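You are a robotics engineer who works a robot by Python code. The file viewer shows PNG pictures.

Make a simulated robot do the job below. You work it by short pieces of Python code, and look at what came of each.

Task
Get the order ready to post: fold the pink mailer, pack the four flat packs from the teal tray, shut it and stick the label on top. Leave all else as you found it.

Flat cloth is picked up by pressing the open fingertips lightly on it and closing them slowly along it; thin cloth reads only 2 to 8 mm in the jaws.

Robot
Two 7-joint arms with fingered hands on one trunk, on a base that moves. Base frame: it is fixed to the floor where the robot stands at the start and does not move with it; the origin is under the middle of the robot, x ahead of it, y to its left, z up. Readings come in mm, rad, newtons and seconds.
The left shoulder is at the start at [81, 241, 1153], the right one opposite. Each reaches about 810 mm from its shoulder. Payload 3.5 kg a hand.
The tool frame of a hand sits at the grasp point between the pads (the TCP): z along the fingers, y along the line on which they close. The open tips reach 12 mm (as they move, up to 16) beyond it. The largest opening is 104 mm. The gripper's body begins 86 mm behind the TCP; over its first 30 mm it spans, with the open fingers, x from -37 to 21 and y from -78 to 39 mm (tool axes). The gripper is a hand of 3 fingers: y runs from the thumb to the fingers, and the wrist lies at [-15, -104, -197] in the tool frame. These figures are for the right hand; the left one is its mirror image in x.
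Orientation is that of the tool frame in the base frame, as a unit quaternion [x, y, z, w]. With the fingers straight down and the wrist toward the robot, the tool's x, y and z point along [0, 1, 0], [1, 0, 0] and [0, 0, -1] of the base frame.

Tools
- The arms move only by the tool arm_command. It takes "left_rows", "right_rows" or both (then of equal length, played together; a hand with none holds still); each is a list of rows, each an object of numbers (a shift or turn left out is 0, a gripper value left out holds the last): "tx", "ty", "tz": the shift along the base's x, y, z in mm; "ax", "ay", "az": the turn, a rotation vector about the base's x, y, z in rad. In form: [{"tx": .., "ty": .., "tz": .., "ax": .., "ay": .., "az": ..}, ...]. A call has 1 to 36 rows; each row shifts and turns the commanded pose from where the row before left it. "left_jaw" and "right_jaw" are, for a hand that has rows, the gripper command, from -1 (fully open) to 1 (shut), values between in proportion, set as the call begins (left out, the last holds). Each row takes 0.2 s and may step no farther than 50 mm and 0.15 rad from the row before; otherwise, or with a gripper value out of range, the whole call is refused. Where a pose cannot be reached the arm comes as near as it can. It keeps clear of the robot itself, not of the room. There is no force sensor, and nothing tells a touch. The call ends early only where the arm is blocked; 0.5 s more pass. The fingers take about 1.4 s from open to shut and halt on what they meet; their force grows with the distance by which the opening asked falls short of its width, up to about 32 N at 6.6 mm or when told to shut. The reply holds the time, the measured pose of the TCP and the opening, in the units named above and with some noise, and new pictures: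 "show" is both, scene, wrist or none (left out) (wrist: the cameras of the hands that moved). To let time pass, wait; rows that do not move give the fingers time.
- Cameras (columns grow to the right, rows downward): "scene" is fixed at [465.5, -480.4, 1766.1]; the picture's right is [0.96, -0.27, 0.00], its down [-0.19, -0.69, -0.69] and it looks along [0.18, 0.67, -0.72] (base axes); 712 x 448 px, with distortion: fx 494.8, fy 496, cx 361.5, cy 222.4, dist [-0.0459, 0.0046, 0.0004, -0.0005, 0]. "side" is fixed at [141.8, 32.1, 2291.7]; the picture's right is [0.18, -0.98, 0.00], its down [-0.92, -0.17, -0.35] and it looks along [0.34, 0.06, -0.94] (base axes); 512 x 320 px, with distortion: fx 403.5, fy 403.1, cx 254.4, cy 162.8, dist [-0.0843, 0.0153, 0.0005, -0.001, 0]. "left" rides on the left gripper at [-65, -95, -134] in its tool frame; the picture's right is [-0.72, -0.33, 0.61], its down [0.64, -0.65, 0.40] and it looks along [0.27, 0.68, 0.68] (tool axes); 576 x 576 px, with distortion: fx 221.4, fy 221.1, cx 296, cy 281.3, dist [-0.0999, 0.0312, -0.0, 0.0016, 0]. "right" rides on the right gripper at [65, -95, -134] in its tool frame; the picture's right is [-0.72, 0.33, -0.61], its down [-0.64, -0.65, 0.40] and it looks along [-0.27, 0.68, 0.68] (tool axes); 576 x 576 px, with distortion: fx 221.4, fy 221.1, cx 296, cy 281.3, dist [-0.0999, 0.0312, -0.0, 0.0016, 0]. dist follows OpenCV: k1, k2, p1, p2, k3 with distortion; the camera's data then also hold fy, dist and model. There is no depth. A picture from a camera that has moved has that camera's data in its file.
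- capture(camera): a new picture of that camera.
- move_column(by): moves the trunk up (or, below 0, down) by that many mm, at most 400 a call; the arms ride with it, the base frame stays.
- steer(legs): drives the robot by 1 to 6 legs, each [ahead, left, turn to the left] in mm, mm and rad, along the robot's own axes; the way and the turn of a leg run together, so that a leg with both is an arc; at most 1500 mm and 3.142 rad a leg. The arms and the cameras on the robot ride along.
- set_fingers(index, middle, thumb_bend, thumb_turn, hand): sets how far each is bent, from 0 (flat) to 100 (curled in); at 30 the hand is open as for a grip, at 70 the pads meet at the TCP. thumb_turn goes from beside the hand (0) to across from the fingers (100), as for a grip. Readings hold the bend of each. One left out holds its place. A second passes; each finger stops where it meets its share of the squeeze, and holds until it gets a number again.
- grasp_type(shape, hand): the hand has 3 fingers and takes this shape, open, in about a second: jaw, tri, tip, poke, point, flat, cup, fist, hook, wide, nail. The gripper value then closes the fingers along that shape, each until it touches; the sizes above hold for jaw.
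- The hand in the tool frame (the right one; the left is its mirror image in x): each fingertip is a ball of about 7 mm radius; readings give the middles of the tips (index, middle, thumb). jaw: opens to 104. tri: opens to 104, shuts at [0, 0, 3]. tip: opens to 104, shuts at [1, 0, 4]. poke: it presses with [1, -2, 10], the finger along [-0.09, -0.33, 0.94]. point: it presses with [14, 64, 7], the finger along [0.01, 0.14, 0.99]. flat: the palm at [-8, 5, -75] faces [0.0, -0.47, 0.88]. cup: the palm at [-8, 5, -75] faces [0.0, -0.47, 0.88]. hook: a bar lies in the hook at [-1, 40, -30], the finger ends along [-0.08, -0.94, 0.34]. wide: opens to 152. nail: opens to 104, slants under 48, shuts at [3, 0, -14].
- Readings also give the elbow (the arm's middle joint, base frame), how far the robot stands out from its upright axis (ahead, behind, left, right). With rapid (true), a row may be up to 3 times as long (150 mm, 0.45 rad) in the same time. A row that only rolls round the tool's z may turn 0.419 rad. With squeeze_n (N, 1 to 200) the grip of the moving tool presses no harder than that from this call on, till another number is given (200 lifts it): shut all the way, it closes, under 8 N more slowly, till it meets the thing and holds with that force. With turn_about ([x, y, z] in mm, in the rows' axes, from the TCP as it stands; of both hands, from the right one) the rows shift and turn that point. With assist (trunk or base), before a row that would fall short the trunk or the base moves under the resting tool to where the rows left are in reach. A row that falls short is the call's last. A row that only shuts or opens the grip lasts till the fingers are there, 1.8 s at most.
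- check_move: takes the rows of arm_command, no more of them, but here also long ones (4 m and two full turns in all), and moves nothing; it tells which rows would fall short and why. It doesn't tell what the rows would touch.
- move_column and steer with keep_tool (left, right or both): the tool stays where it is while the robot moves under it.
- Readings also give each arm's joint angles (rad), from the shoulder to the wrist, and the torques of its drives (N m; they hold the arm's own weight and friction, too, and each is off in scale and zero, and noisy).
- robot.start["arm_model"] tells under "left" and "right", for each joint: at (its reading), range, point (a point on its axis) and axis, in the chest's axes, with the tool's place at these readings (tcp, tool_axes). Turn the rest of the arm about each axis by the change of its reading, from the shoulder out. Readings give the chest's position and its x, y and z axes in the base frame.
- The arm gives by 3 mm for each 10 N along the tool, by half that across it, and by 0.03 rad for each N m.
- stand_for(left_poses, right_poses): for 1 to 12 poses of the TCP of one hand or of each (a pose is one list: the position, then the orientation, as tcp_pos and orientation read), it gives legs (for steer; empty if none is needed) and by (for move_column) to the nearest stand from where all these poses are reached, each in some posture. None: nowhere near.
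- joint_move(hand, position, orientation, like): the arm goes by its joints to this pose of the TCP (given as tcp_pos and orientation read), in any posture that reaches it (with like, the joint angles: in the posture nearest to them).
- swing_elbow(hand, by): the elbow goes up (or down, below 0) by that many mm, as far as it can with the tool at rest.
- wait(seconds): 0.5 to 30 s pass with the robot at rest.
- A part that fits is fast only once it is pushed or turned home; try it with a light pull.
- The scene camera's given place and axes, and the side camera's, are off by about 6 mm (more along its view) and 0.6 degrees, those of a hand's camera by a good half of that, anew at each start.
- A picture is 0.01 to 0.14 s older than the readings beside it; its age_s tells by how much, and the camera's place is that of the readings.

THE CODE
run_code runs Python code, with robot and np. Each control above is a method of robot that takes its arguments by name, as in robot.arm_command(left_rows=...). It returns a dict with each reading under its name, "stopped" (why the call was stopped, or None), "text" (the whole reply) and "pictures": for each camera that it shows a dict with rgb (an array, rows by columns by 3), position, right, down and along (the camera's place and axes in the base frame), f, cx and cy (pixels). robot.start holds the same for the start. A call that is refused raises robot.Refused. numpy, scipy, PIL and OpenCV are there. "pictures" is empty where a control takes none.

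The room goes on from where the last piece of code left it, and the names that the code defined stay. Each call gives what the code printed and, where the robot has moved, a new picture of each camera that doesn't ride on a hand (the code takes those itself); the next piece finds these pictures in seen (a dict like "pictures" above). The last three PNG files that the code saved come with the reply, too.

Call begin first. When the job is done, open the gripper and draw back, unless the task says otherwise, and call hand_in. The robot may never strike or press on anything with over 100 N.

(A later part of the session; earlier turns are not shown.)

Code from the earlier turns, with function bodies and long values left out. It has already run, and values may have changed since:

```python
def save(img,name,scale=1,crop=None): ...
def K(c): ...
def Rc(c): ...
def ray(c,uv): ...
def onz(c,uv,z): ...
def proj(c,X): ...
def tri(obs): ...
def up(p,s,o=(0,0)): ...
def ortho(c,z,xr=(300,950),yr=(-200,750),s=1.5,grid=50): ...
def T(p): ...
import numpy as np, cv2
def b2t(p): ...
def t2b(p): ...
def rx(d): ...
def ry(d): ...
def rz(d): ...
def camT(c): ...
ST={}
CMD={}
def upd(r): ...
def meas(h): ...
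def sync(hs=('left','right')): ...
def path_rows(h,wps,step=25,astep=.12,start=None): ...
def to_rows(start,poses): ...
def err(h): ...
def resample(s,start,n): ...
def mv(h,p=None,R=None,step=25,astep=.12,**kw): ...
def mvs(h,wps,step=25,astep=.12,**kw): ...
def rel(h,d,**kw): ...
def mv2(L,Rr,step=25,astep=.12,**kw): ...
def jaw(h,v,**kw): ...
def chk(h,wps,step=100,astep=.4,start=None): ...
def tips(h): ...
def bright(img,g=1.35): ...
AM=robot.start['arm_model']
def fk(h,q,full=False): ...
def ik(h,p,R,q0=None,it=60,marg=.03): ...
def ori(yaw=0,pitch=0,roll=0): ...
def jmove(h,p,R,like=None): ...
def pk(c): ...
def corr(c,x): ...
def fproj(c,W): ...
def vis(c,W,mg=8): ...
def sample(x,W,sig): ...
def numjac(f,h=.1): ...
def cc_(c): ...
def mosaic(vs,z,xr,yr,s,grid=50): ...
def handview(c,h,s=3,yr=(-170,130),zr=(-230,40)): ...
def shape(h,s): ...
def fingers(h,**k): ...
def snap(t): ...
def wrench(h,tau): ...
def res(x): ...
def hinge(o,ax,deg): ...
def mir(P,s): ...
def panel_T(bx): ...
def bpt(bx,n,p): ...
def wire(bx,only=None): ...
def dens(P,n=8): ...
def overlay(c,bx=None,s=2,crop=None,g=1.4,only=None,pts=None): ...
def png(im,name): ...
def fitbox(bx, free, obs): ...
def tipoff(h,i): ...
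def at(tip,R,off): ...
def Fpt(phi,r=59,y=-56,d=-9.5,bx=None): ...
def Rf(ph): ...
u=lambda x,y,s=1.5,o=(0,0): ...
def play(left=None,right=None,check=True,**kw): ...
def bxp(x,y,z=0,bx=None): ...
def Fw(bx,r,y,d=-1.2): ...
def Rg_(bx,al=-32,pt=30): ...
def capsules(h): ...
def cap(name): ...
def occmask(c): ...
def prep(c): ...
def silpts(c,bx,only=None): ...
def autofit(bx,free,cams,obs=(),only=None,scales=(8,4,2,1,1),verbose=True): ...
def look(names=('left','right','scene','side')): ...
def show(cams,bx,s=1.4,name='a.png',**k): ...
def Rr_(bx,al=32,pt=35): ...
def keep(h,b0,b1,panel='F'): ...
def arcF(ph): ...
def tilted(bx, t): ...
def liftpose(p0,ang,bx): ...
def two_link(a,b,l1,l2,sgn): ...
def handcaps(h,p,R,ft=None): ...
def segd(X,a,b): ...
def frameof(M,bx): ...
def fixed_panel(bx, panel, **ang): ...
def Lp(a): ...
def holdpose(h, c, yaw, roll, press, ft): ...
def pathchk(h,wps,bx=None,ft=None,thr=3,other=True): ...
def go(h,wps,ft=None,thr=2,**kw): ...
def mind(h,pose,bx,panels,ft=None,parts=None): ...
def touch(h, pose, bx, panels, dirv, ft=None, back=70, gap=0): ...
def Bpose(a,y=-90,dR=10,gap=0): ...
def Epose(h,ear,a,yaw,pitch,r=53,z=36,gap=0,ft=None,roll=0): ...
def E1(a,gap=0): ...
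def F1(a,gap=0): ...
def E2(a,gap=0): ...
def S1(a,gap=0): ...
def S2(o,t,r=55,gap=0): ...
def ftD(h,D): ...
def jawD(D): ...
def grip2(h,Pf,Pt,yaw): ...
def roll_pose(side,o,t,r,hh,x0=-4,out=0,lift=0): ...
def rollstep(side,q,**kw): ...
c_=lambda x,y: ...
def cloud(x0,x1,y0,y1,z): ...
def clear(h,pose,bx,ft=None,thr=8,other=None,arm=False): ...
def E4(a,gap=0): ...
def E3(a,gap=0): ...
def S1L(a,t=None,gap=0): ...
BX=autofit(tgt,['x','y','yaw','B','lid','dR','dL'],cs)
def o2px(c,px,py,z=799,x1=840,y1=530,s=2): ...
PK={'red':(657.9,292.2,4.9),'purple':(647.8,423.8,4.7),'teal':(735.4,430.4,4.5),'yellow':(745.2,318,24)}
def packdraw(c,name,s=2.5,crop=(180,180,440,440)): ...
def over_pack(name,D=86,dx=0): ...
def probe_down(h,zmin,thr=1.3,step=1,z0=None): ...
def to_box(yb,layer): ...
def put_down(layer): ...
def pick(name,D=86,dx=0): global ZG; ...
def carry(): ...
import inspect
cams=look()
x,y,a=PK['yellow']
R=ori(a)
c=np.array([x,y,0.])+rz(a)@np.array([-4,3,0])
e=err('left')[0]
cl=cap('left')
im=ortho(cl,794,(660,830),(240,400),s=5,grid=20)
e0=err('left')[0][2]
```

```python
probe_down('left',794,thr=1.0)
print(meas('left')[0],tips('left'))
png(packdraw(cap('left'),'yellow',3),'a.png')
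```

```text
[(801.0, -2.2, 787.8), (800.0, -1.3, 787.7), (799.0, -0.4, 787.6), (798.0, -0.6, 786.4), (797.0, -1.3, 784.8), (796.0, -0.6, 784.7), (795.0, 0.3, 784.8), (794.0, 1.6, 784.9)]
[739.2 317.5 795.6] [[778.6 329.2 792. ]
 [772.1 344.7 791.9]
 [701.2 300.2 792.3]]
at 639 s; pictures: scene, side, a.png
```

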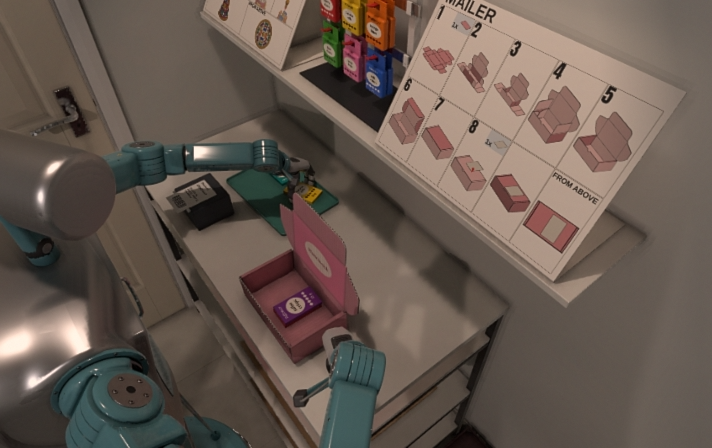

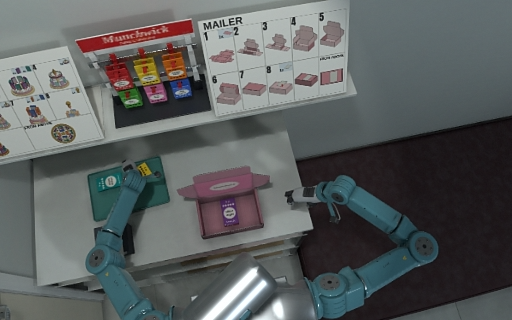

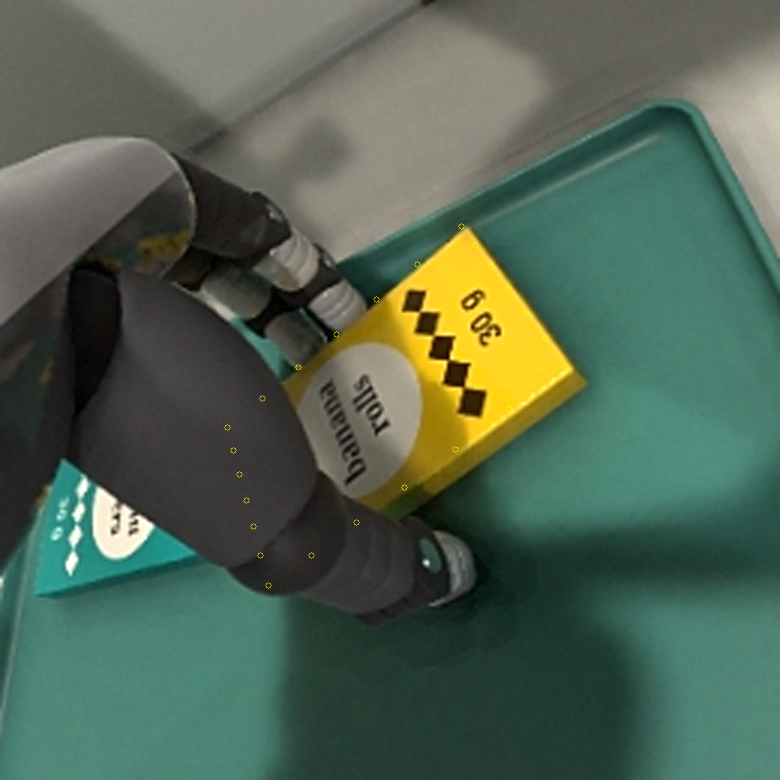

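```python
rel('left',(0,0,2.2),verbose=False); ZG=797.2
jaw('left',1,squeeze_n=7); print(ST['left_fingertips'],ST['left_opening'] if 'left_opening' in ST else '')
rel('left',(0,0,25),step=6); print(ST['left_fingertips'])
png(packdraw(cap('left'),'yellow',3),'a.png')
```

```text
left [740.1 318.7 795.7] err [ 0.6 -1.8 -0.5] [-0.2 -0.3  0.1] open 54.7 q [ 1.24  0.61 -1.19  1.15  0.61 -1.09  1.06]
[[-6.6, 33.7, 3.2], [11.3, 34.9, 4.0], [0.7, -34.5, 3.1]] 54.7
left [738.7 319.1 818.4] err [-0.7 -1.3 -2.8] [-0.1  0.1  0.1] open 52.1 q [ 1.26  0.63 -1.17  1.19  0.63 -1.15  1.04]
[[-6.1, 32.8, 3.0], [10.9, 33.3, 2.9], [0.0, -34.2, 2.8]]
at 642 s; pictures: scene, side, a.png
```

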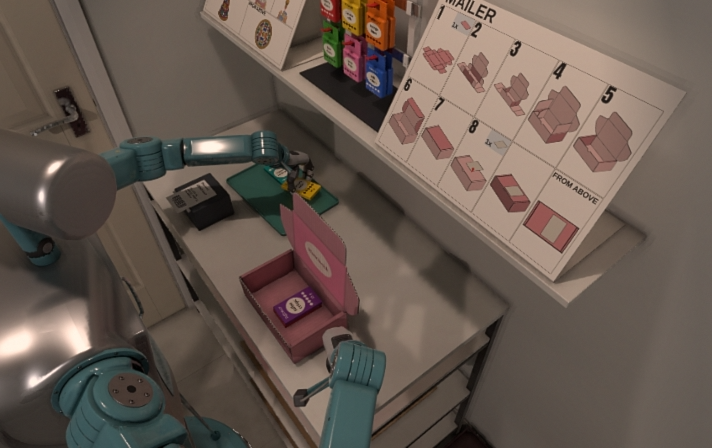

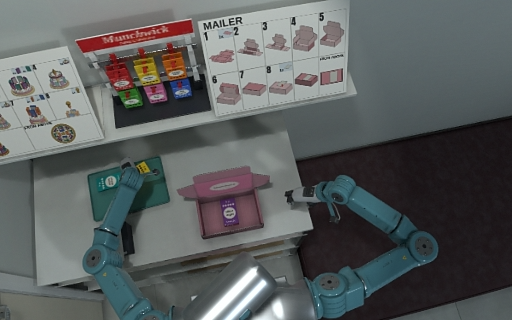

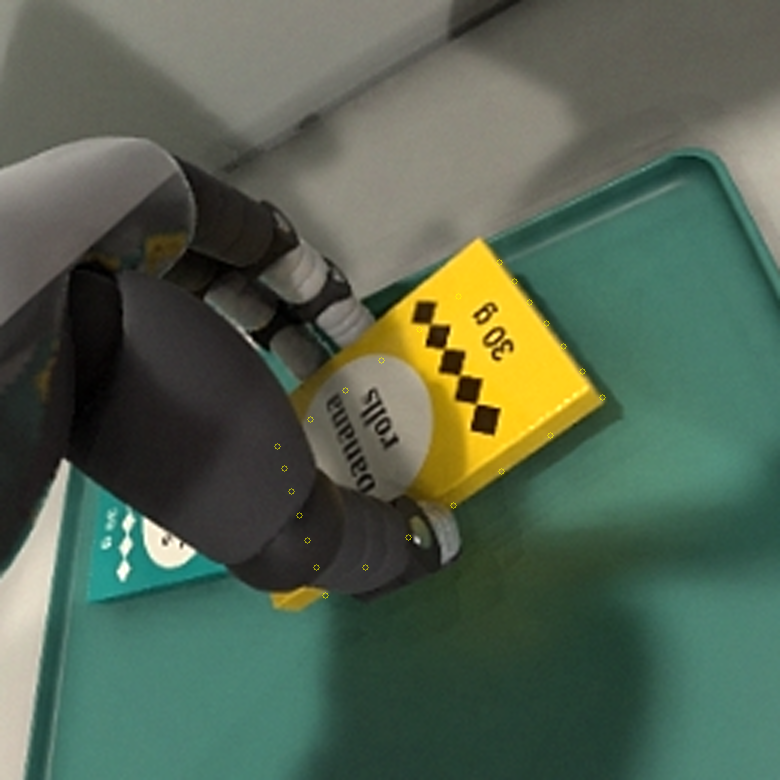

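```python
carry()
cams=look(); png(cams[0]['rgb'],'a.png')
```

```text
left [519.3 -13.  896.2] err [-0.2 -2.8 -1.5] [ 0.1 -0.1 -0.1] open 51.8 q [ 1.37  0.43 -1.28  1.73  1.48 -1.14 -0.38]
[[-6.1, 32.8, 3.0], [10.9, 33.3, 2.9], [0.0, -34.2, 2.8]]
at 650 s; pictures: scene, side, a.png
```

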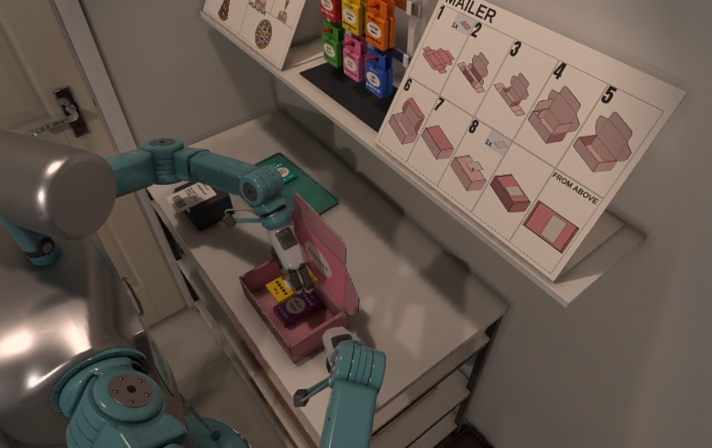

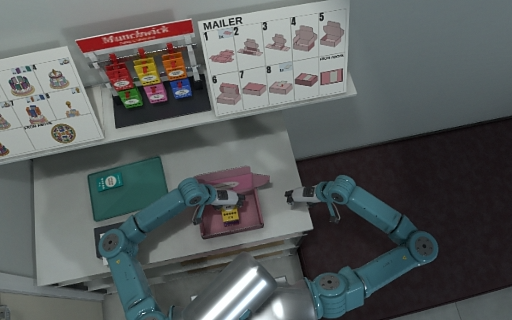

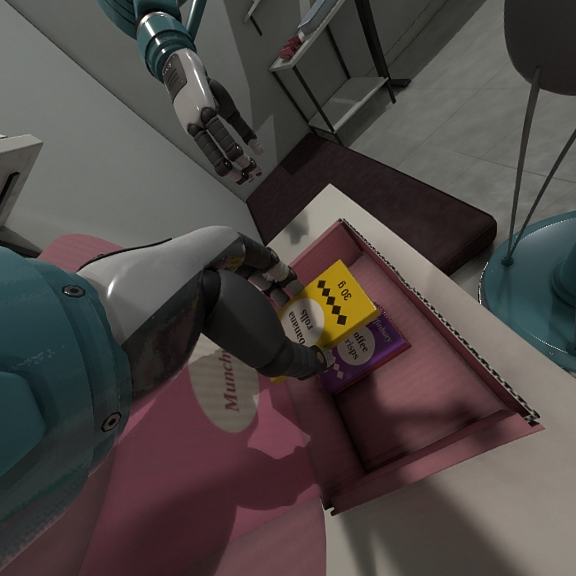

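```python
def put_down(layer,dx=9):
    R=ori(BX['yaw']-90); top=bxp(dx,1.5,112); zt=ZG-1.8+10.3*layer
    go('left',[(top,R),(np.r_[top[:2],zt+10],R)],step=12,thr=0)
    probe_down('left',zt-4,z0=zt+4,thr=.9)
    rel('left',(0,0,1),verbose=False)
    jaw('left',jawD(84),squeeze_n=200); 
    rel('left',(0,0,12),step=4,verbose=False)
    go('left',[(top,R)],step=20,thr=0)
put_down(2,12)
png(cap('left')['rgb'],'a.png')
go('left',[((505,150,900),ori(-75))])
```

```text
left [521.5 -10.4 823.9] err [-1.  -1.6 -2.1] [ 0.1 -0.  -0. ] open 51.5 q [ 1.24  0.41 -1.33  1.64  1.41 -1.04 -0.49]
[(819.0, -1.2, 807.1), (818.0, -2.4, 804.9), (817.0, -1.8, 804.6), (816.0, -0.9, 804.5), (815.0, 0.4, 804.8), (814.0, 1.0, 804.3)]
left [521.3 -11.3 813.7] err [-1.2 -2.6 -1.3] [ 0.1 -0.1 -0.1] open 70.2 q [ 1.23  0.41 -1.33  1.63  1.4  -1.03 -0.51]
left [520.  -11.3 893.8] err [-2.5 -2.6 -1.9] [ 0.1 -0.2 -0.1] open 70.6 q [ 1.37  0.43 -1.28  1.72  1.48 -1.14 -0.4 ]
left [504.  148.  898.3] err [-1.  -2.  -1.7] [-0.  -0.1 -0.2] open 70.6 q [ 1.25  0.96 -1.17  2.05  1.52 -1.07 -0.34]
at 661 s; pictures: scene, side, a.png
```

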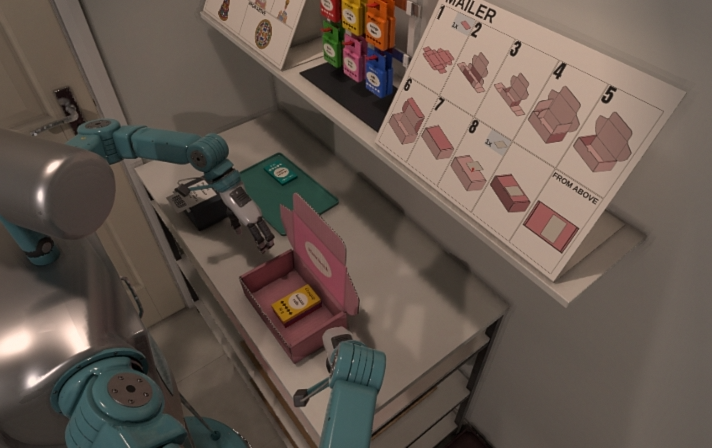

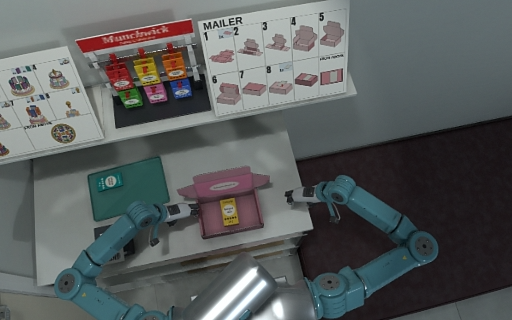

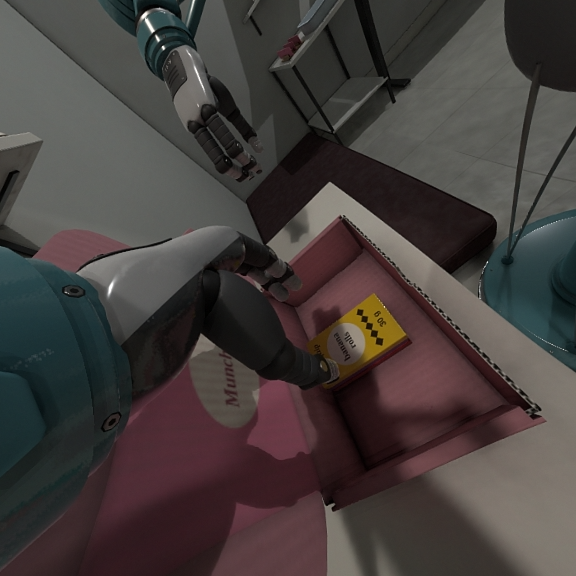

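```python
x,y,a=PK['teal']; R=ori(a)
c=np.array([x,y,0.])+rz(a)@np.array([-3.5,0,0])
go('left',[((565,290,900),ori(-35)),((x-3,y,900),R)])
go('left',[(c+(0,0,870),R)],jaw=jawD(80)); go('left',[(c+(0,0,818),R)],step=15,thr=-5)
upd(robot.wait(seconds=.5)); e=err('left')[0]; rel('left',(-e[0],-e[1],0),verbose=False)
print(tips('left'))
cl=cap('left')
png(packdraw(cl,'teal',3),'a.png')
im=ortho(cl,794,(660,830),(350,510),s=5,grid=20)
for t in tips('left'):
    cv2.circle(im,(int((510-t[1])*5),int((830-t[0])*5)),35,(255,0,0),1)
png(im,'b.png')
```

```text
left [732.9 429.7 898.4] err [-0.1 -2.3 -1.6] [-0.3  0.4 -0.1] open 70.6 q [ 1.38  0.87 -1.09  1.11  1.11 -1.02  0.29]
left [732.2 429.6 868.4] err [-0.3 -2.1 -1.6] [-0.2  0.3 -0.1] open 66.6 q [ 1.32  0.86 -1.09  1.09  1.09 -0.95  0.29]
left [731.8 429.2 817.3] err [-0.7 -2.5 -0.7] [-0.2  0.3 -0.1] open 66.9 q [ 1.25  0.82 -1.13  1.    1.1  -0.83  0.27]
[[772.7 429.4 810.7]
 [771.5 446.7 811.2]
 [691.5 428.3 812.7]]
at 668 s; pictures: scene, side, a.png, b.png
```

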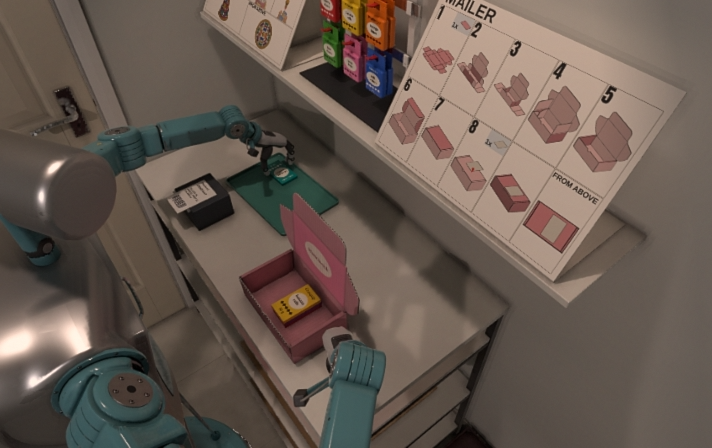

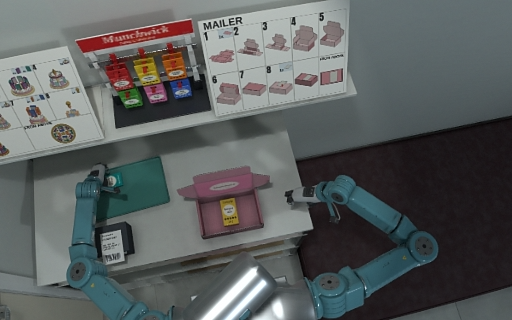

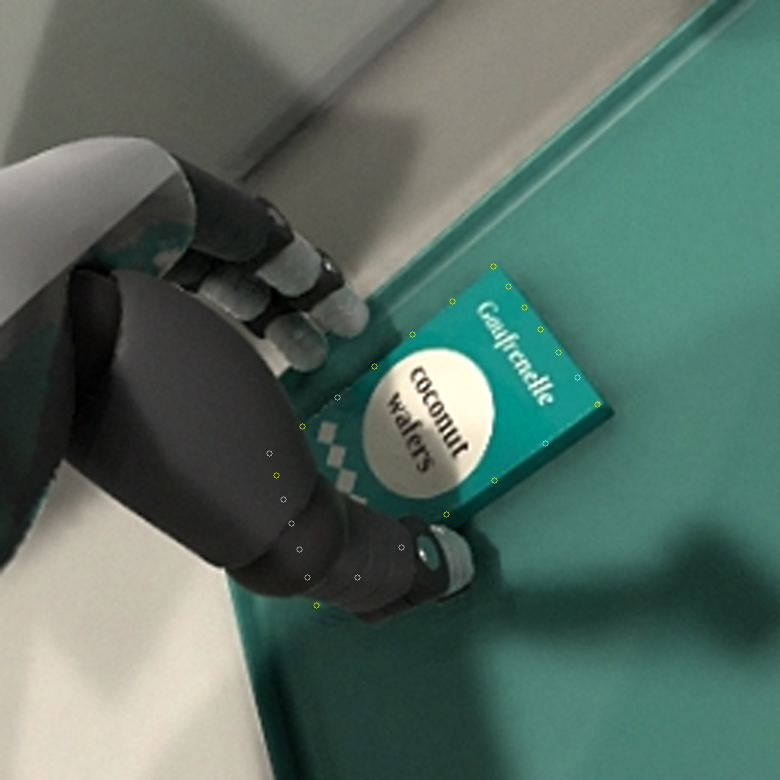

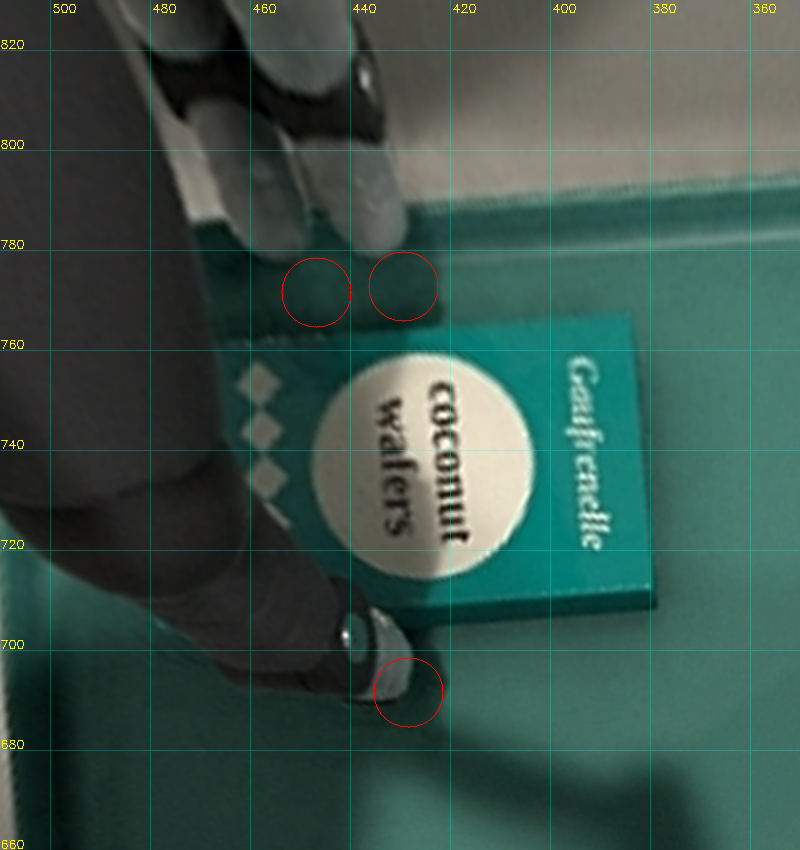

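```python
rel('left',(.5,-1,0),verbose=False)
probe_down('left',793,z0=800,thr=.9)
print(meas('left')[0],tips('left'))
zz=tips('left')[:,2].min()-7
if zz<786.5:
    rel('left',(0,0,1.8),verbose=False)
    jaw('left',1,squeeze_n=7); print(ST['left_fingertips'])
    rel('left',(0,0,25),step=6); print(ST['left_fingertips'])
png(packdraw(cap('left'),'teal',3),'a.png')
```

```text
[(799.0, -1.6, 785.5), (798.0, -2.2, 783.9), (797.0, -0.7, 784.4), (796.0, 0.6, 784.8), (795.0, 1.4, 784.8)]
[733.  430.9 796.4] [[773.1 428.4 791.8]
 [771.9 444.7 792.2]
 [691.8 427.3 793.3]]
left [733.  430.8 796.8] err [-0.8 -2.3  0. ] [-0.1  0.1 -0.1] open 51.9 q [ 1.23  0.78 -1.12  0.93  1.1  -0.78  0.24]
[[-5.2, 30.8, 3.8], [10.5, 31.9, 4.4], [0.2, -36.0, 3.0]]
left [732.9 430.6 821. ] err [-0.9 -2.5 -0.8] [-0.1  0.2 -0.1] open 51.4 q [ 1.26  0.81 -1.11  1.    1.09 -0.84  0.26]
[[-5.2, 30.8, 3.8], [10.5, 31.9, 4.4], [0.1, -35.2, 2.6]]
at 675 s; pictures: scene, side, a.png
```

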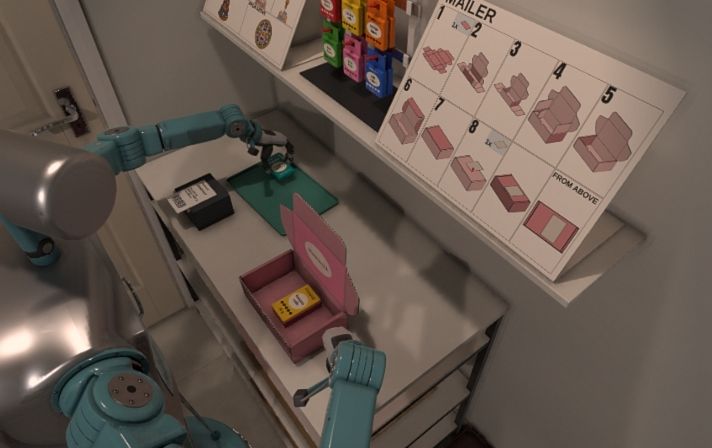

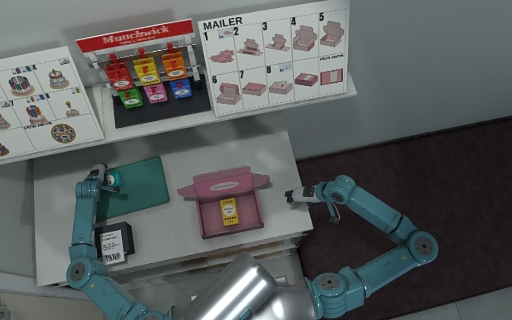

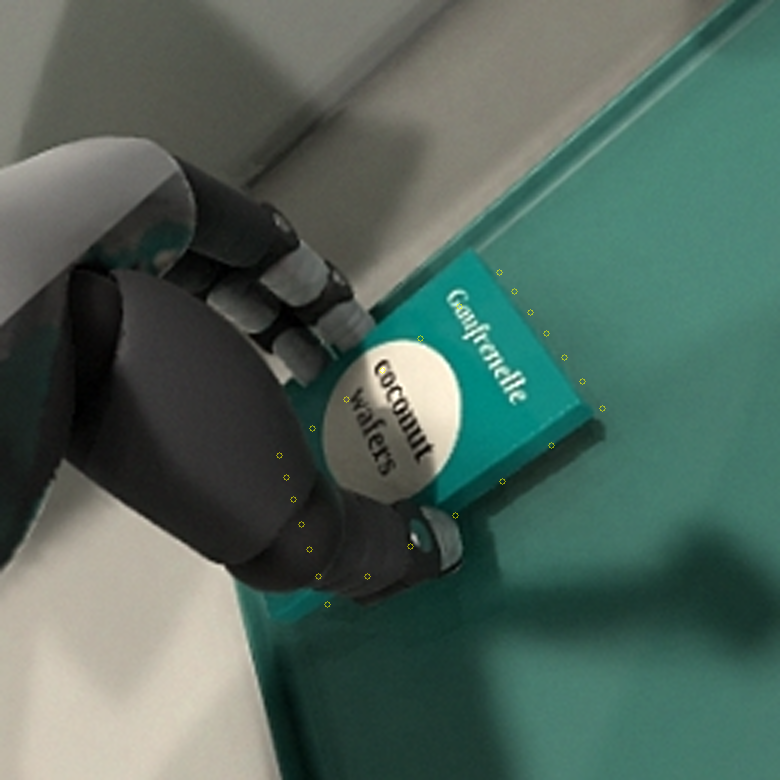

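```python
carry()
print(ST['left_fingertips'])
c0=cap('left')
put_down(3,8)
png(np.hstack([c0['rgb'],cap('left')['rgb']]),'a.png')
go('left',[((505,170,900),ori(-75))])
```

```text
left [519.3 -13.1 895.8] err [-0.2 -2.8 -1.9] [-0.  -0.1  0.3] open 50.8 q [ 1.36  0.43 -1.27  1.74  1.47 -1.14 -0.38]
[[-5.2, 30.8, 3.8], [10.5, 31.9, 4.4], [0.6, -34.8, 2.3]]
[[-5.2, 30.8, 3.8], [10.5, 31.9, 4.4], [0.6, -34.8, 2.3]]
left [516.9 -11.7 832.8] err [-1.6 -2.9 -3.5] [-0.1 -0.1  0.3] open 50.6 q [ 1.25  0.42 -1.32  1.68  1.4  -1.05 -0.46]
[(829.3, -1.1, 816.8), (828.3, -1.6, 815.3), (827.3, -0.8, 815.2), (826.3, 0.1, 815.1), (825.3, 0.5, 814.5), (824.3, 1.1, 814.1)]
left [517.9 -13.4 823.8] err [-0.6 -4.6 -1.5] [-0.  -0.1  0.3] open 68.4 q [ 1.24  0.42 -1.33  1.66  1.39 -1.04 -0.47]
left [517.9 -11.2 892.3] err [-0.6 -2.5 -3.4] [-0.  -0.2  0.3] open 68.5 q [ 1.36  0.43 -1.28  1.74  1.47 -1.14 -0.38]
left [504.3 166.2 898.5] err [-0.7 -3.8 -1.5] [-0.1 -0.2 -0.2] open 68.5 q [ 1.24  1.01 -1.15  2.05  1.57 -1.06 -0.4 ]
at 694 s; pictures: scene, side, a.png
```

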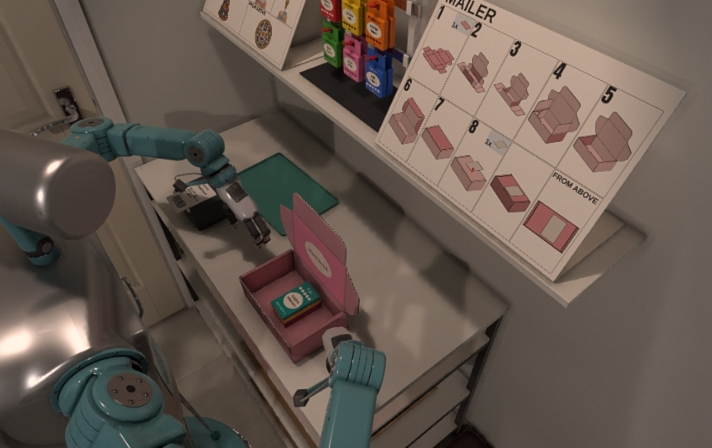

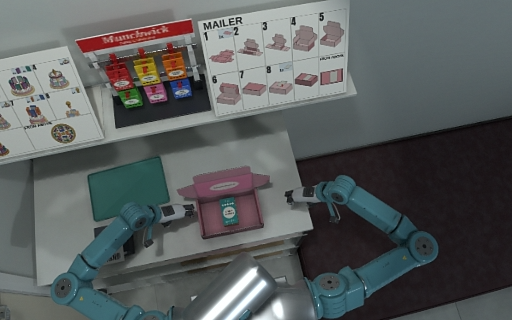

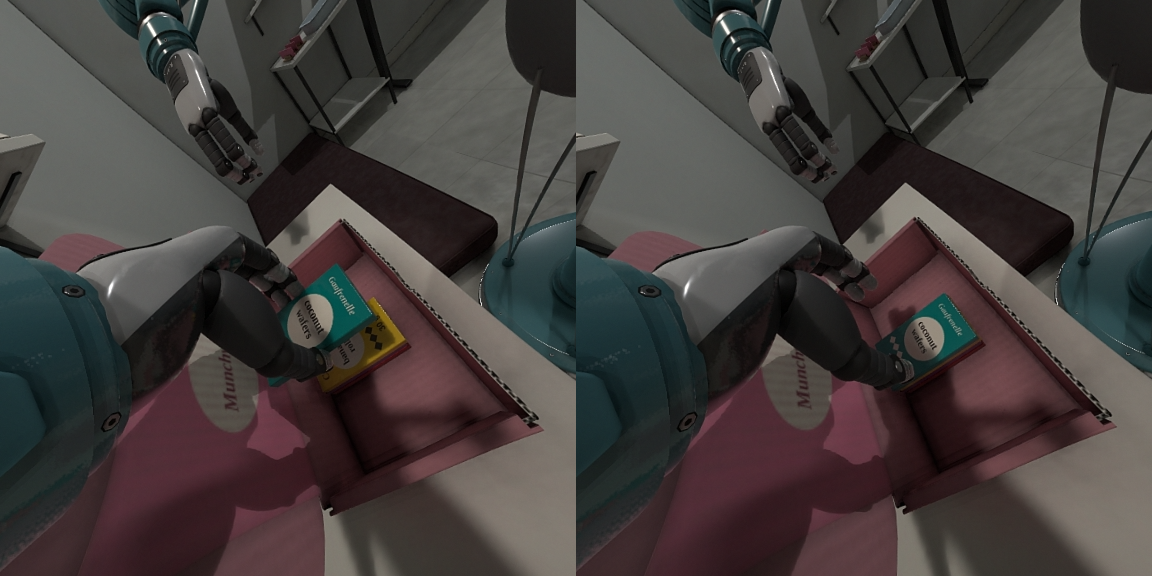

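```python
cams=look()
sc=cams[2]['rgb']
png(cv2.resize(np.ascontiguousarray(bright(sc,1.3)[60:290,375:680]),None,fx=4.5,fy=4.5,interpolation=cv2.INTER_CUBIC),'b.png')
BX=autofit(BX,['x','y','yaw','F','B','lid','tuck','dL','dR'],cams)
show(cams,BX)
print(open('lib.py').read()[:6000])
```

```text
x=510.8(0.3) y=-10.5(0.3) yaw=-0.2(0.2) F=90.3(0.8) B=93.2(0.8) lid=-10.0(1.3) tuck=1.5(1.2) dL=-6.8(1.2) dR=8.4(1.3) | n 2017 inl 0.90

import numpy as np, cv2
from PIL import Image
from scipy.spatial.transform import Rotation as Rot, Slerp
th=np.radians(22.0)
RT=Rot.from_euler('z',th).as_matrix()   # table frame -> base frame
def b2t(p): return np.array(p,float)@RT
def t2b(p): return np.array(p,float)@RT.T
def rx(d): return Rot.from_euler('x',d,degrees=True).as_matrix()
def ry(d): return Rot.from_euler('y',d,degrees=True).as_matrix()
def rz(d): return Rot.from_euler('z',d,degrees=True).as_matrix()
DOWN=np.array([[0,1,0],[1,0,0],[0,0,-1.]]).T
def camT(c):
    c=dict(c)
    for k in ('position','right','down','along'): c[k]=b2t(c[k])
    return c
at 694 s; pictures: b.png, a.png
```

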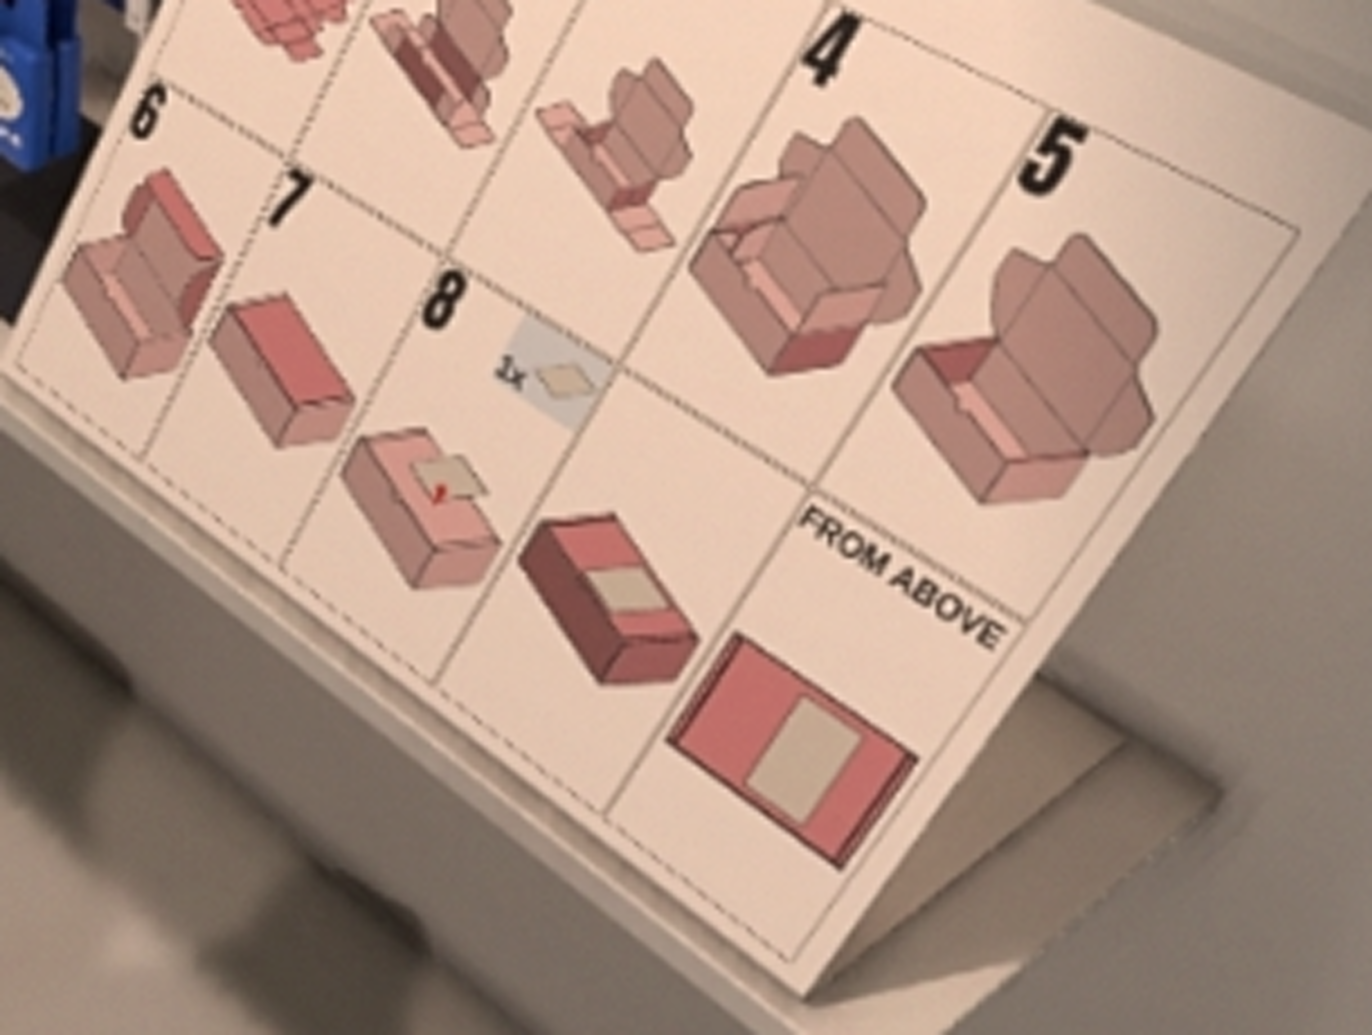

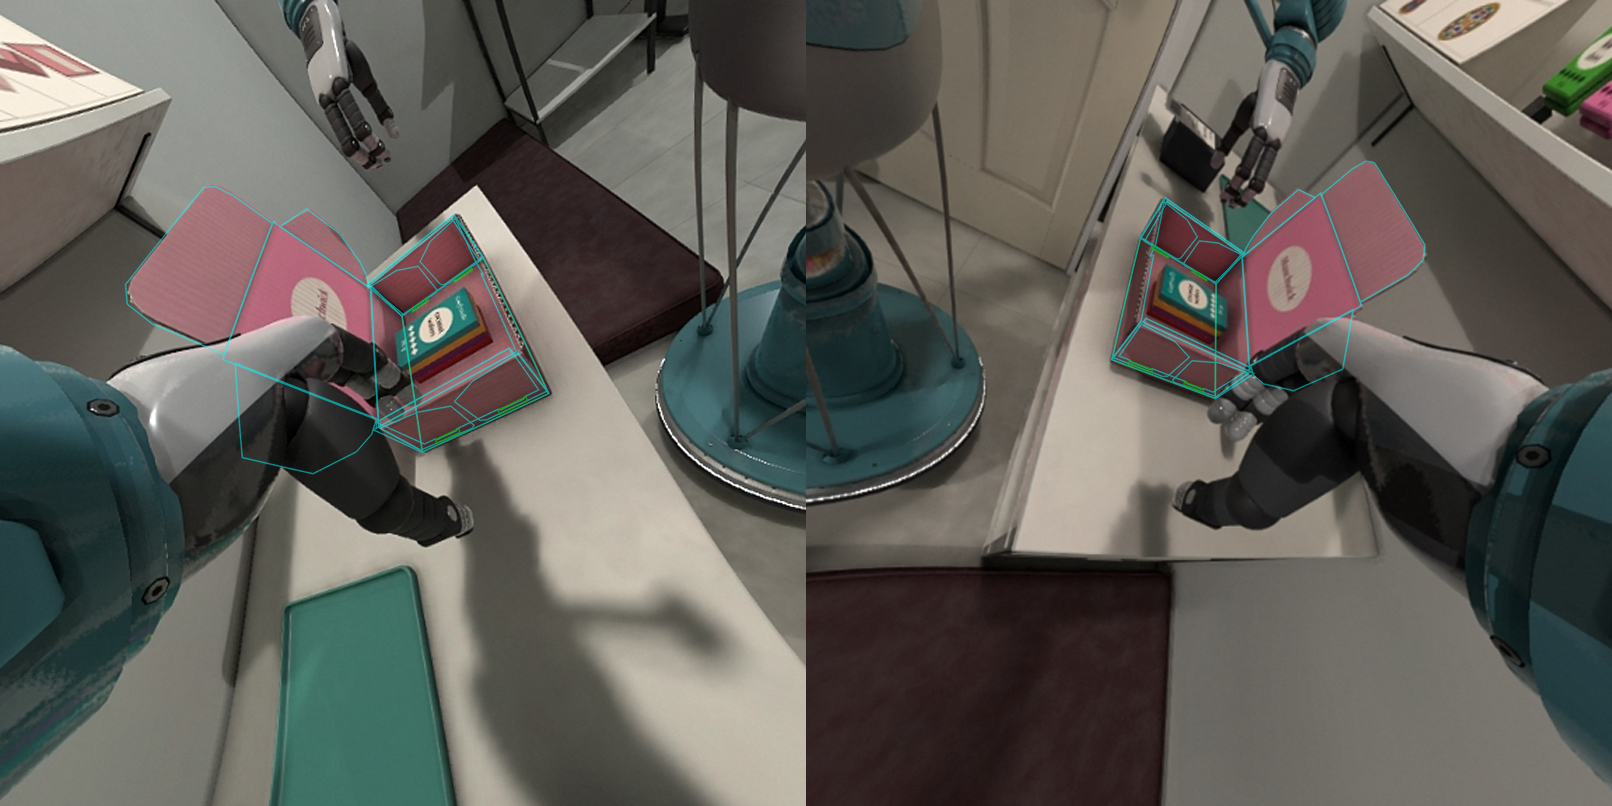

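```python
go('left',[((520,230,930),ori(-70))])
r=upd(robot.steer(legs=[[-65,0,0]],keep_tool='both')); print(r['stopped']); sync()
for h in('left','right'):
    P_,Rt,pts,axs=fk(h,ST[h+'_joint angles'],True); print(h,P_,pts[[1,3,5]],ST[h+'_joint angles'],np.array(AM[h]['range']).T)
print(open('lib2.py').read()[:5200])
```

```text
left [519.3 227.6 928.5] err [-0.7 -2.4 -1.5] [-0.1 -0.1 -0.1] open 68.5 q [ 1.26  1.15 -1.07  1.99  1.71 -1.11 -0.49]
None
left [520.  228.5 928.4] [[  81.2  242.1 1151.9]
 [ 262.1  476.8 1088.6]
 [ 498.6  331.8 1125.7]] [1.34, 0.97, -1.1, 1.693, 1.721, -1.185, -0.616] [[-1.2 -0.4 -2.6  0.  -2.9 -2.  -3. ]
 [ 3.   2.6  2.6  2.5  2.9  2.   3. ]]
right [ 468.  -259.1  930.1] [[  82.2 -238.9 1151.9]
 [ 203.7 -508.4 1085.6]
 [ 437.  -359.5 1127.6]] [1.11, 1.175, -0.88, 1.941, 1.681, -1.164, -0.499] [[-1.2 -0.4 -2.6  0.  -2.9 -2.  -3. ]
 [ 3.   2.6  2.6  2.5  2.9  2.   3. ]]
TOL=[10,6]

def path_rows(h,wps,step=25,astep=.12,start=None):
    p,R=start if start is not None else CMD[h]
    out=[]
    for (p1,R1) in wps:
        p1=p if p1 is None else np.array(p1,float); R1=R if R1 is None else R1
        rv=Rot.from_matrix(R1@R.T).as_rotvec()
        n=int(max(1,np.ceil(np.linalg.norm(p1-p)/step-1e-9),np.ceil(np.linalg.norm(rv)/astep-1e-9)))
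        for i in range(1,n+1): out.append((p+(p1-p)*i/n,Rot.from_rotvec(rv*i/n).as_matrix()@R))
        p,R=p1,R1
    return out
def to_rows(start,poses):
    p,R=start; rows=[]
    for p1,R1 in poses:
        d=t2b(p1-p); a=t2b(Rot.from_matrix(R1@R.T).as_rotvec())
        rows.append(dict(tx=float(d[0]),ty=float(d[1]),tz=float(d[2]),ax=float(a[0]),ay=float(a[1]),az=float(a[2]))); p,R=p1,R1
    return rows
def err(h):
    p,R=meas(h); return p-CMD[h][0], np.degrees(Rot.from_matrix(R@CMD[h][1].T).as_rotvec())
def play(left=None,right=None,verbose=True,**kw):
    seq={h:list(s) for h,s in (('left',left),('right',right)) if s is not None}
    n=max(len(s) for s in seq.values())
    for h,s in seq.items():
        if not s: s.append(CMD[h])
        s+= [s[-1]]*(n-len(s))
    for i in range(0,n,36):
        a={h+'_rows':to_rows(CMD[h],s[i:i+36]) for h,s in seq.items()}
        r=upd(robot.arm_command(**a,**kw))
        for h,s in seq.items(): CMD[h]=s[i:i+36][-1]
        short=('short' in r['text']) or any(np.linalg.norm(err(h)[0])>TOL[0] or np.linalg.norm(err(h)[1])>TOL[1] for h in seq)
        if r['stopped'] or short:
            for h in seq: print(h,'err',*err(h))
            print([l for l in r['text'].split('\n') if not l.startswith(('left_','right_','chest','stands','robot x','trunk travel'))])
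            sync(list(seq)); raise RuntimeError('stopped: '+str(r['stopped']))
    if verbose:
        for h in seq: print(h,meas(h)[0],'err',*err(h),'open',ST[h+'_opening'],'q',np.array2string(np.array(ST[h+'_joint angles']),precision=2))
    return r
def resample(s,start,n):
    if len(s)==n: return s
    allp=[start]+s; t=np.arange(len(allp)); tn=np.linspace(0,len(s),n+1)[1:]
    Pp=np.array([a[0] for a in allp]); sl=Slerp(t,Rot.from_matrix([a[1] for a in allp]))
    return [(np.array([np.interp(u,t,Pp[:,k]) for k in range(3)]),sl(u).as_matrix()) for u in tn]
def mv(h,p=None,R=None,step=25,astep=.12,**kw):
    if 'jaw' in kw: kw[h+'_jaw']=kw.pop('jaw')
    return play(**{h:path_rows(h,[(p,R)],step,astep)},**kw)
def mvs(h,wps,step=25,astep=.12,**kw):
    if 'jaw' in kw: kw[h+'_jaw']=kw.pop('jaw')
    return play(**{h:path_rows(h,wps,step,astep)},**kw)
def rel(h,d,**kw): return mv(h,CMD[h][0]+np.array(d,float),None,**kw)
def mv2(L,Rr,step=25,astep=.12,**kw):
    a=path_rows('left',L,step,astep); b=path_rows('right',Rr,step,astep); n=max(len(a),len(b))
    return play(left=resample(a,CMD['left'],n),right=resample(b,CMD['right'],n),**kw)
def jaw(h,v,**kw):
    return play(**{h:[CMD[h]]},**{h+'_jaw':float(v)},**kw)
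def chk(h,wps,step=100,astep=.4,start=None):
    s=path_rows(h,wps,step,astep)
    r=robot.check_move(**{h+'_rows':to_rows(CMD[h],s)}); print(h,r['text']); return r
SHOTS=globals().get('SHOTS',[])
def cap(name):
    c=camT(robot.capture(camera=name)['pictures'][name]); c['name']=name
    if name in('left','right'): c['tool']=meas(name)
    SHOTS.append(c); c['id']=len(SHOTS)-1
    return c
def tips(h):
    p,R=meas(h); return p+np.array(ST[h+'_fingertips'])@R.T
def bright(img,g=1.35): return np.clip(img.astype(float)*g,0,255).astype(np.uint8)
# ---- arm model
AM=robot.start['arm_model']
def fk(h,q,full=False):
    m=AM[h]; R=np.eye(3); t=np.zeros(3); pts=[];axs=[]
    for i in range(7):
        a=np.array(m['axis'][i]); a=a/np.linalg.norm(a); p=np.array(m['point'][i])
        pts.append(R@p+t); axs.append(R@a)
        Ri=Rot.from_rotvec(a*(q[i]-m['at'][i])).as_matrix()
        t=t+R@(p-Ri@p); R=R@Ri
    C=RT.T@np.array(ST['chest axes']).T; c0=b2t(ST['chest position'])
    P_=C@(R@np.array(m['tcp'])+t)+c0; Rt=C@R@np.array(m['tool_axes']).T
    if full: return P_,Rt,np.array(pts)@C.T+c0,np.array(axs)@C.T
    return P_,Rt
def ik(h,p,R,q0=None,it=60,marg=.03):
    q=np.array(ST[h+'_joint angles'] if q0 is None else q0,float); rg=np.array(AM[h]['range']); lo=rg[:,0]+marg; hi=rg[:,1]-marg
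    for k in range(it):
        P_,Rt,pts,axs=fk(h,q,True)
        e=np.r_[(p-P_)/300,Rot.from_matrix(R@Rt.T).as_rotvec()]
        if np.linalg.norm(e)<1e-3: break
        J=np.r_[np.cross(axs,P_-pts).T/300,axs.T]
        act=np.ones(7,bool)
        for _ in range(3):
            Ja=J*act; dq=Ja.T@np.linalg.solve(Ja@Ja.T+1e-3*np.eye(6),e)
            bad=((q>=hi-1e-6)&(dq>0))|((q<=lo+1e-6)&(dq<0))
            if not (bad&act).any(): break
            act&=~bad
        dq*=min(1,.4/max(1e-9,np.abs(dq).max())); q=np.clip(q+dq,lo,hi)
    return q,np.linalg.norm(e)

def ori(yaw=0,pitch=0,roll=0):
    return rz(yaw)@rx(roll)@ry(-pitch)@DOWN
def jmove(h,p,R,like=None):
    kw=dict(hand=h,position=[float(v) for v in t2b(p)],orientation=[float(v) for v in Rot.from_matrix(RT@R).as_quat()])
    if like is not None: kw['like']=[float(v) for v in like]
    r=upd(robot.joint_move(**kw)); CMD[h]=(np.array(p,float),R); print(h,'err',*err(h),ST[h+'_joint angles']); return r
at 697 s; pictures: scene, side
```

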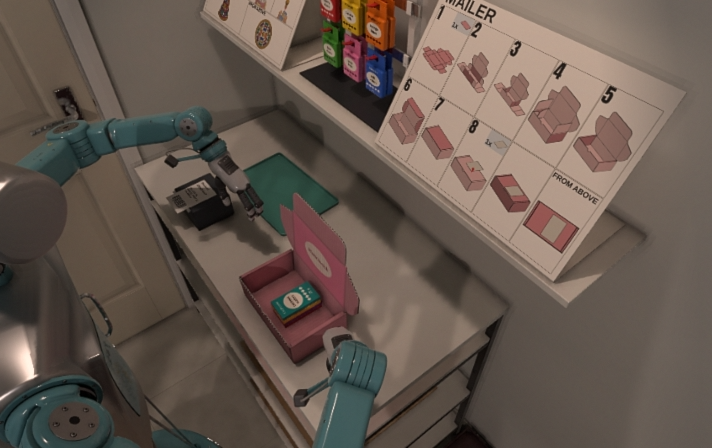

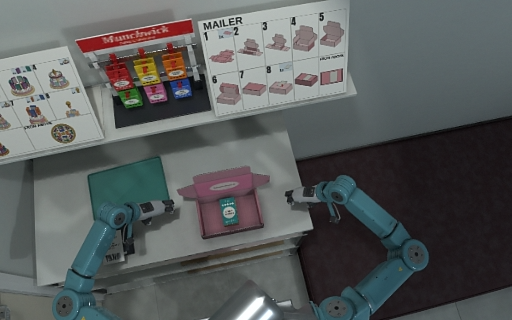

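```python
shape('right','wide'); print(ST['right_fingertips'],ST['right_opening'],[ (k,ST[k]) for k in ST if 'right' in k and ('bend' in k or 'finger' in k)])
FTW={'right':np.array(ST['right_fingertips'])}; FTW['left']=FTW['right']*(-1,1,1)
def widepose(h,bx,roll=70,ty=98,tz=38,ft=None):
    s=1 if h=='left' else -1; ft=FTW[h] if ft is None else ft
    R=ori(bx['yaw'],0,-s*roll); m=((ft[0]+ft[1])/2+ft[2])/2
    return (bxp(0,s*ty,tz,bx)-R@m,R)
for h in('right','left'):
  for roll in(50,60,70,80):
    po=widepose(h,BX,roll); q,e=ik(h,*po); P_,Rt,pts,axs=fk(h,q,True)
    print(h,roll,po[0],round(e,3),q.round(2),'elbow',pts[3],'wrist',pts[5],clear(h,po,BX,FTW[h],thr=6))
print(chk('right',[widepose('right',BX)])['text'][:0])
```

```text
[[6.1, 82.0, -13.5], [-11.1, 80.1, -11.5], [-2.7, -82.1, -13.3]] 148.0 [('right_bend', [15.0, 18.0, 0.0, 100.0]), ('right_fingertips', [[6.1, 82.0, -13.5], [-11.1, 80.1, -11.5], [-2.7, -82.1, -13.3]])]
right 50 [511.  -96.9 815.4] 0.0 [ 0.7  0.8 -0.9  1.9  0.8 -0.5  1.2] elbow [ 200.4 -444.4  963.4] wrist [ 406.  -257.4  930.6] idx1/dR:-3 th1/oR:-1 idx2/oR:-1 th1/F:-0 th1/eFR:0 mid2/oR:1 idx2/B:2 mid2/B:3
right 60 [511.  -96.  817.5] 0.0 [ 0.7  0.9 -1.   1.8  1.1 -0.2  1. ] elbow [ 199.8 -451.   970.6] wrist [ 405.9 -274.   903. ] idx2/oR:-0 th1/oR:0 th1/F:1 mid2/oR:1 th1/eFR:2 idx2/B:3 mid2/B:3 thT/F:3
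right 70 [511.  -95.5 819.7] 0.001 [ 0.6  0.8 -0.9  1.7  2.  -0.2  0.1] elbow [ 183.  -438.2  947.3] wrist [ 405.7 -285.7  873. ] idx2/oR:0 mid2/oR:1 th1/oR:1 th1/F:2 mid2/B:3 th1/eFR:3 thT/F:3 idx2/B:3
right 80 [511.  -95.3 822. ] 0.001 [ 0.4  0.7 -0.7  1.6  2.4 -0.4 -0.3] elbow [ 163.7 -410.8  916.2] wrist [ 405.8 -291.8  841.5] idx2/oR:1 mid2/oR:1 th1/oR:2 mid2/B:2 thT/F:3 th1/F:3 idx2/B:3 th1/eFR:3
left 50 [511.6  75.9 815.4] 0.0 [ 0.8  0.8 -1.   1.9  0.7 -0.5  1.3] elbow [217.9 439.5 967.3] wrist [407.7 237.1 930.7] idx1/dL:-3 th1/oL:-1 idx2/oL:-1 idx2/dL:-0 th1/F:-0 th1/eFL:0 mid2/oL:1 idx2/B:2
left 60 [511.6  75.  817.5] 0.0 [ 0.7  0.8 -1.   1.8  1.  -0.3  1.1] elbow [202.9 437.4 955. ] wrist [407.8 253.7 903.1] idx2/oL:-0 th1/oL:0 th1/F:1 mid2/oL:1 th1/eFL:2 idx2/B:3 mid2/B:3 thT/F:3
left 70 [511.6  74.5 819.7] 0.0 [ 0.7  0.8 -1.1  1.7  2.  -0.1  0.1] elbow [203.7 438.  956.1] wrist [407.8 265.3 873. ] idx2/oL:0 mid2/oL:1 th1/oL:1 th1/F:2 mid2/B:3 th1/eFL:3 thT/F:3 idx2/B:3
left 80 [511.6  74.3 822. ] 0.0 [ 0.5  0.7 -0.8  1.6  2.4 -0.3 -0.3] elbow [175.9 408.7 917.3] wrist [407.8 271.6 841.4] idx2/oL:1 mid2/oL:1 th1/oL:2 mid2/B:2 thT/F:3 th1/F:3 idx2/B:3 th1/eFL:3
right every row is in reach
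right fingertips at the last pose, as now bent (base frame): [[590.0, 122.0, 831.0], [589.0, 118.0, 813.0], [438.0, 59.0, 824.0]]
at 698 s; pictures: scene, side
```

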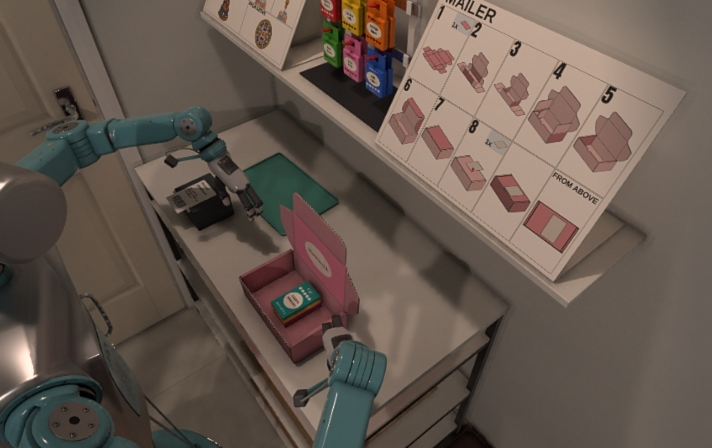

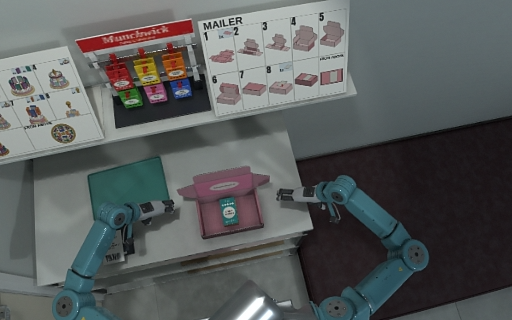

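```python
fingers('right',index=6,middle=9,thumb_bend=0); FTW2={'right':np.array(ST['right_fingertips'])}; FTW2['left']=FTW2['right']*(-1,1,1); print(FTW2['right'])
def widepose(h,bx,roll=62,ty=98,tz=38,ft=None,dx=0):
    s=1 if h=='left' else -1; ft=FTW[h] if ft is None else ft
    R=ori(bx['yaw'],0,-s*roll); m=((ft[0]+ft[1])/2+ft[2])/2
    return (bxp(dx,s*ty,tz,bx)-R@m,R)
po=widepose('right',BX,dx=-3); pre=(po[0]+(0,-45,12),po[1])
print(clear('right',po,BX,FTW2['right'],thr=8))
go('right',[((490,-230,880),ori(10,0,45)),pre])
cams=look(); BX=autofit(BX,['x','y','yaw','F','B','lid','tuck','dL','dR'],cams); show(cams,BX)
```

```text
[[ 11.4  90.1 -17.4]
 [-10.9  91.9  -8.1]
 [-19.5 -75.3 -10.3]]
thT/F:-1 thT/oR:-0 th1/oR:0 thT/eFR:0 th1/F:2 th1/eFR:2 idx2/oR:2 mid2/oR:4
right [ 507.9 -143.   829.4] err [-0.1 -2.1 -0.5] [0.3 0.1 0.2] open 152.4 q [ 0.64  0.97 -0.96  1.77  1.78 -0.22  0.39]
x=511.9(0.3) y=-10.5(0.3) yaw=-0.3(0.1) F=89.3(0.9) B=97.1(0.7) lid=-15.6(1.0) tuck=3.6(1.1) dL=-7.7(1.2) dR=6.7(1.2) | n 1787 inl 0.89
at 703 s; pictures: scene, side, a.png
```

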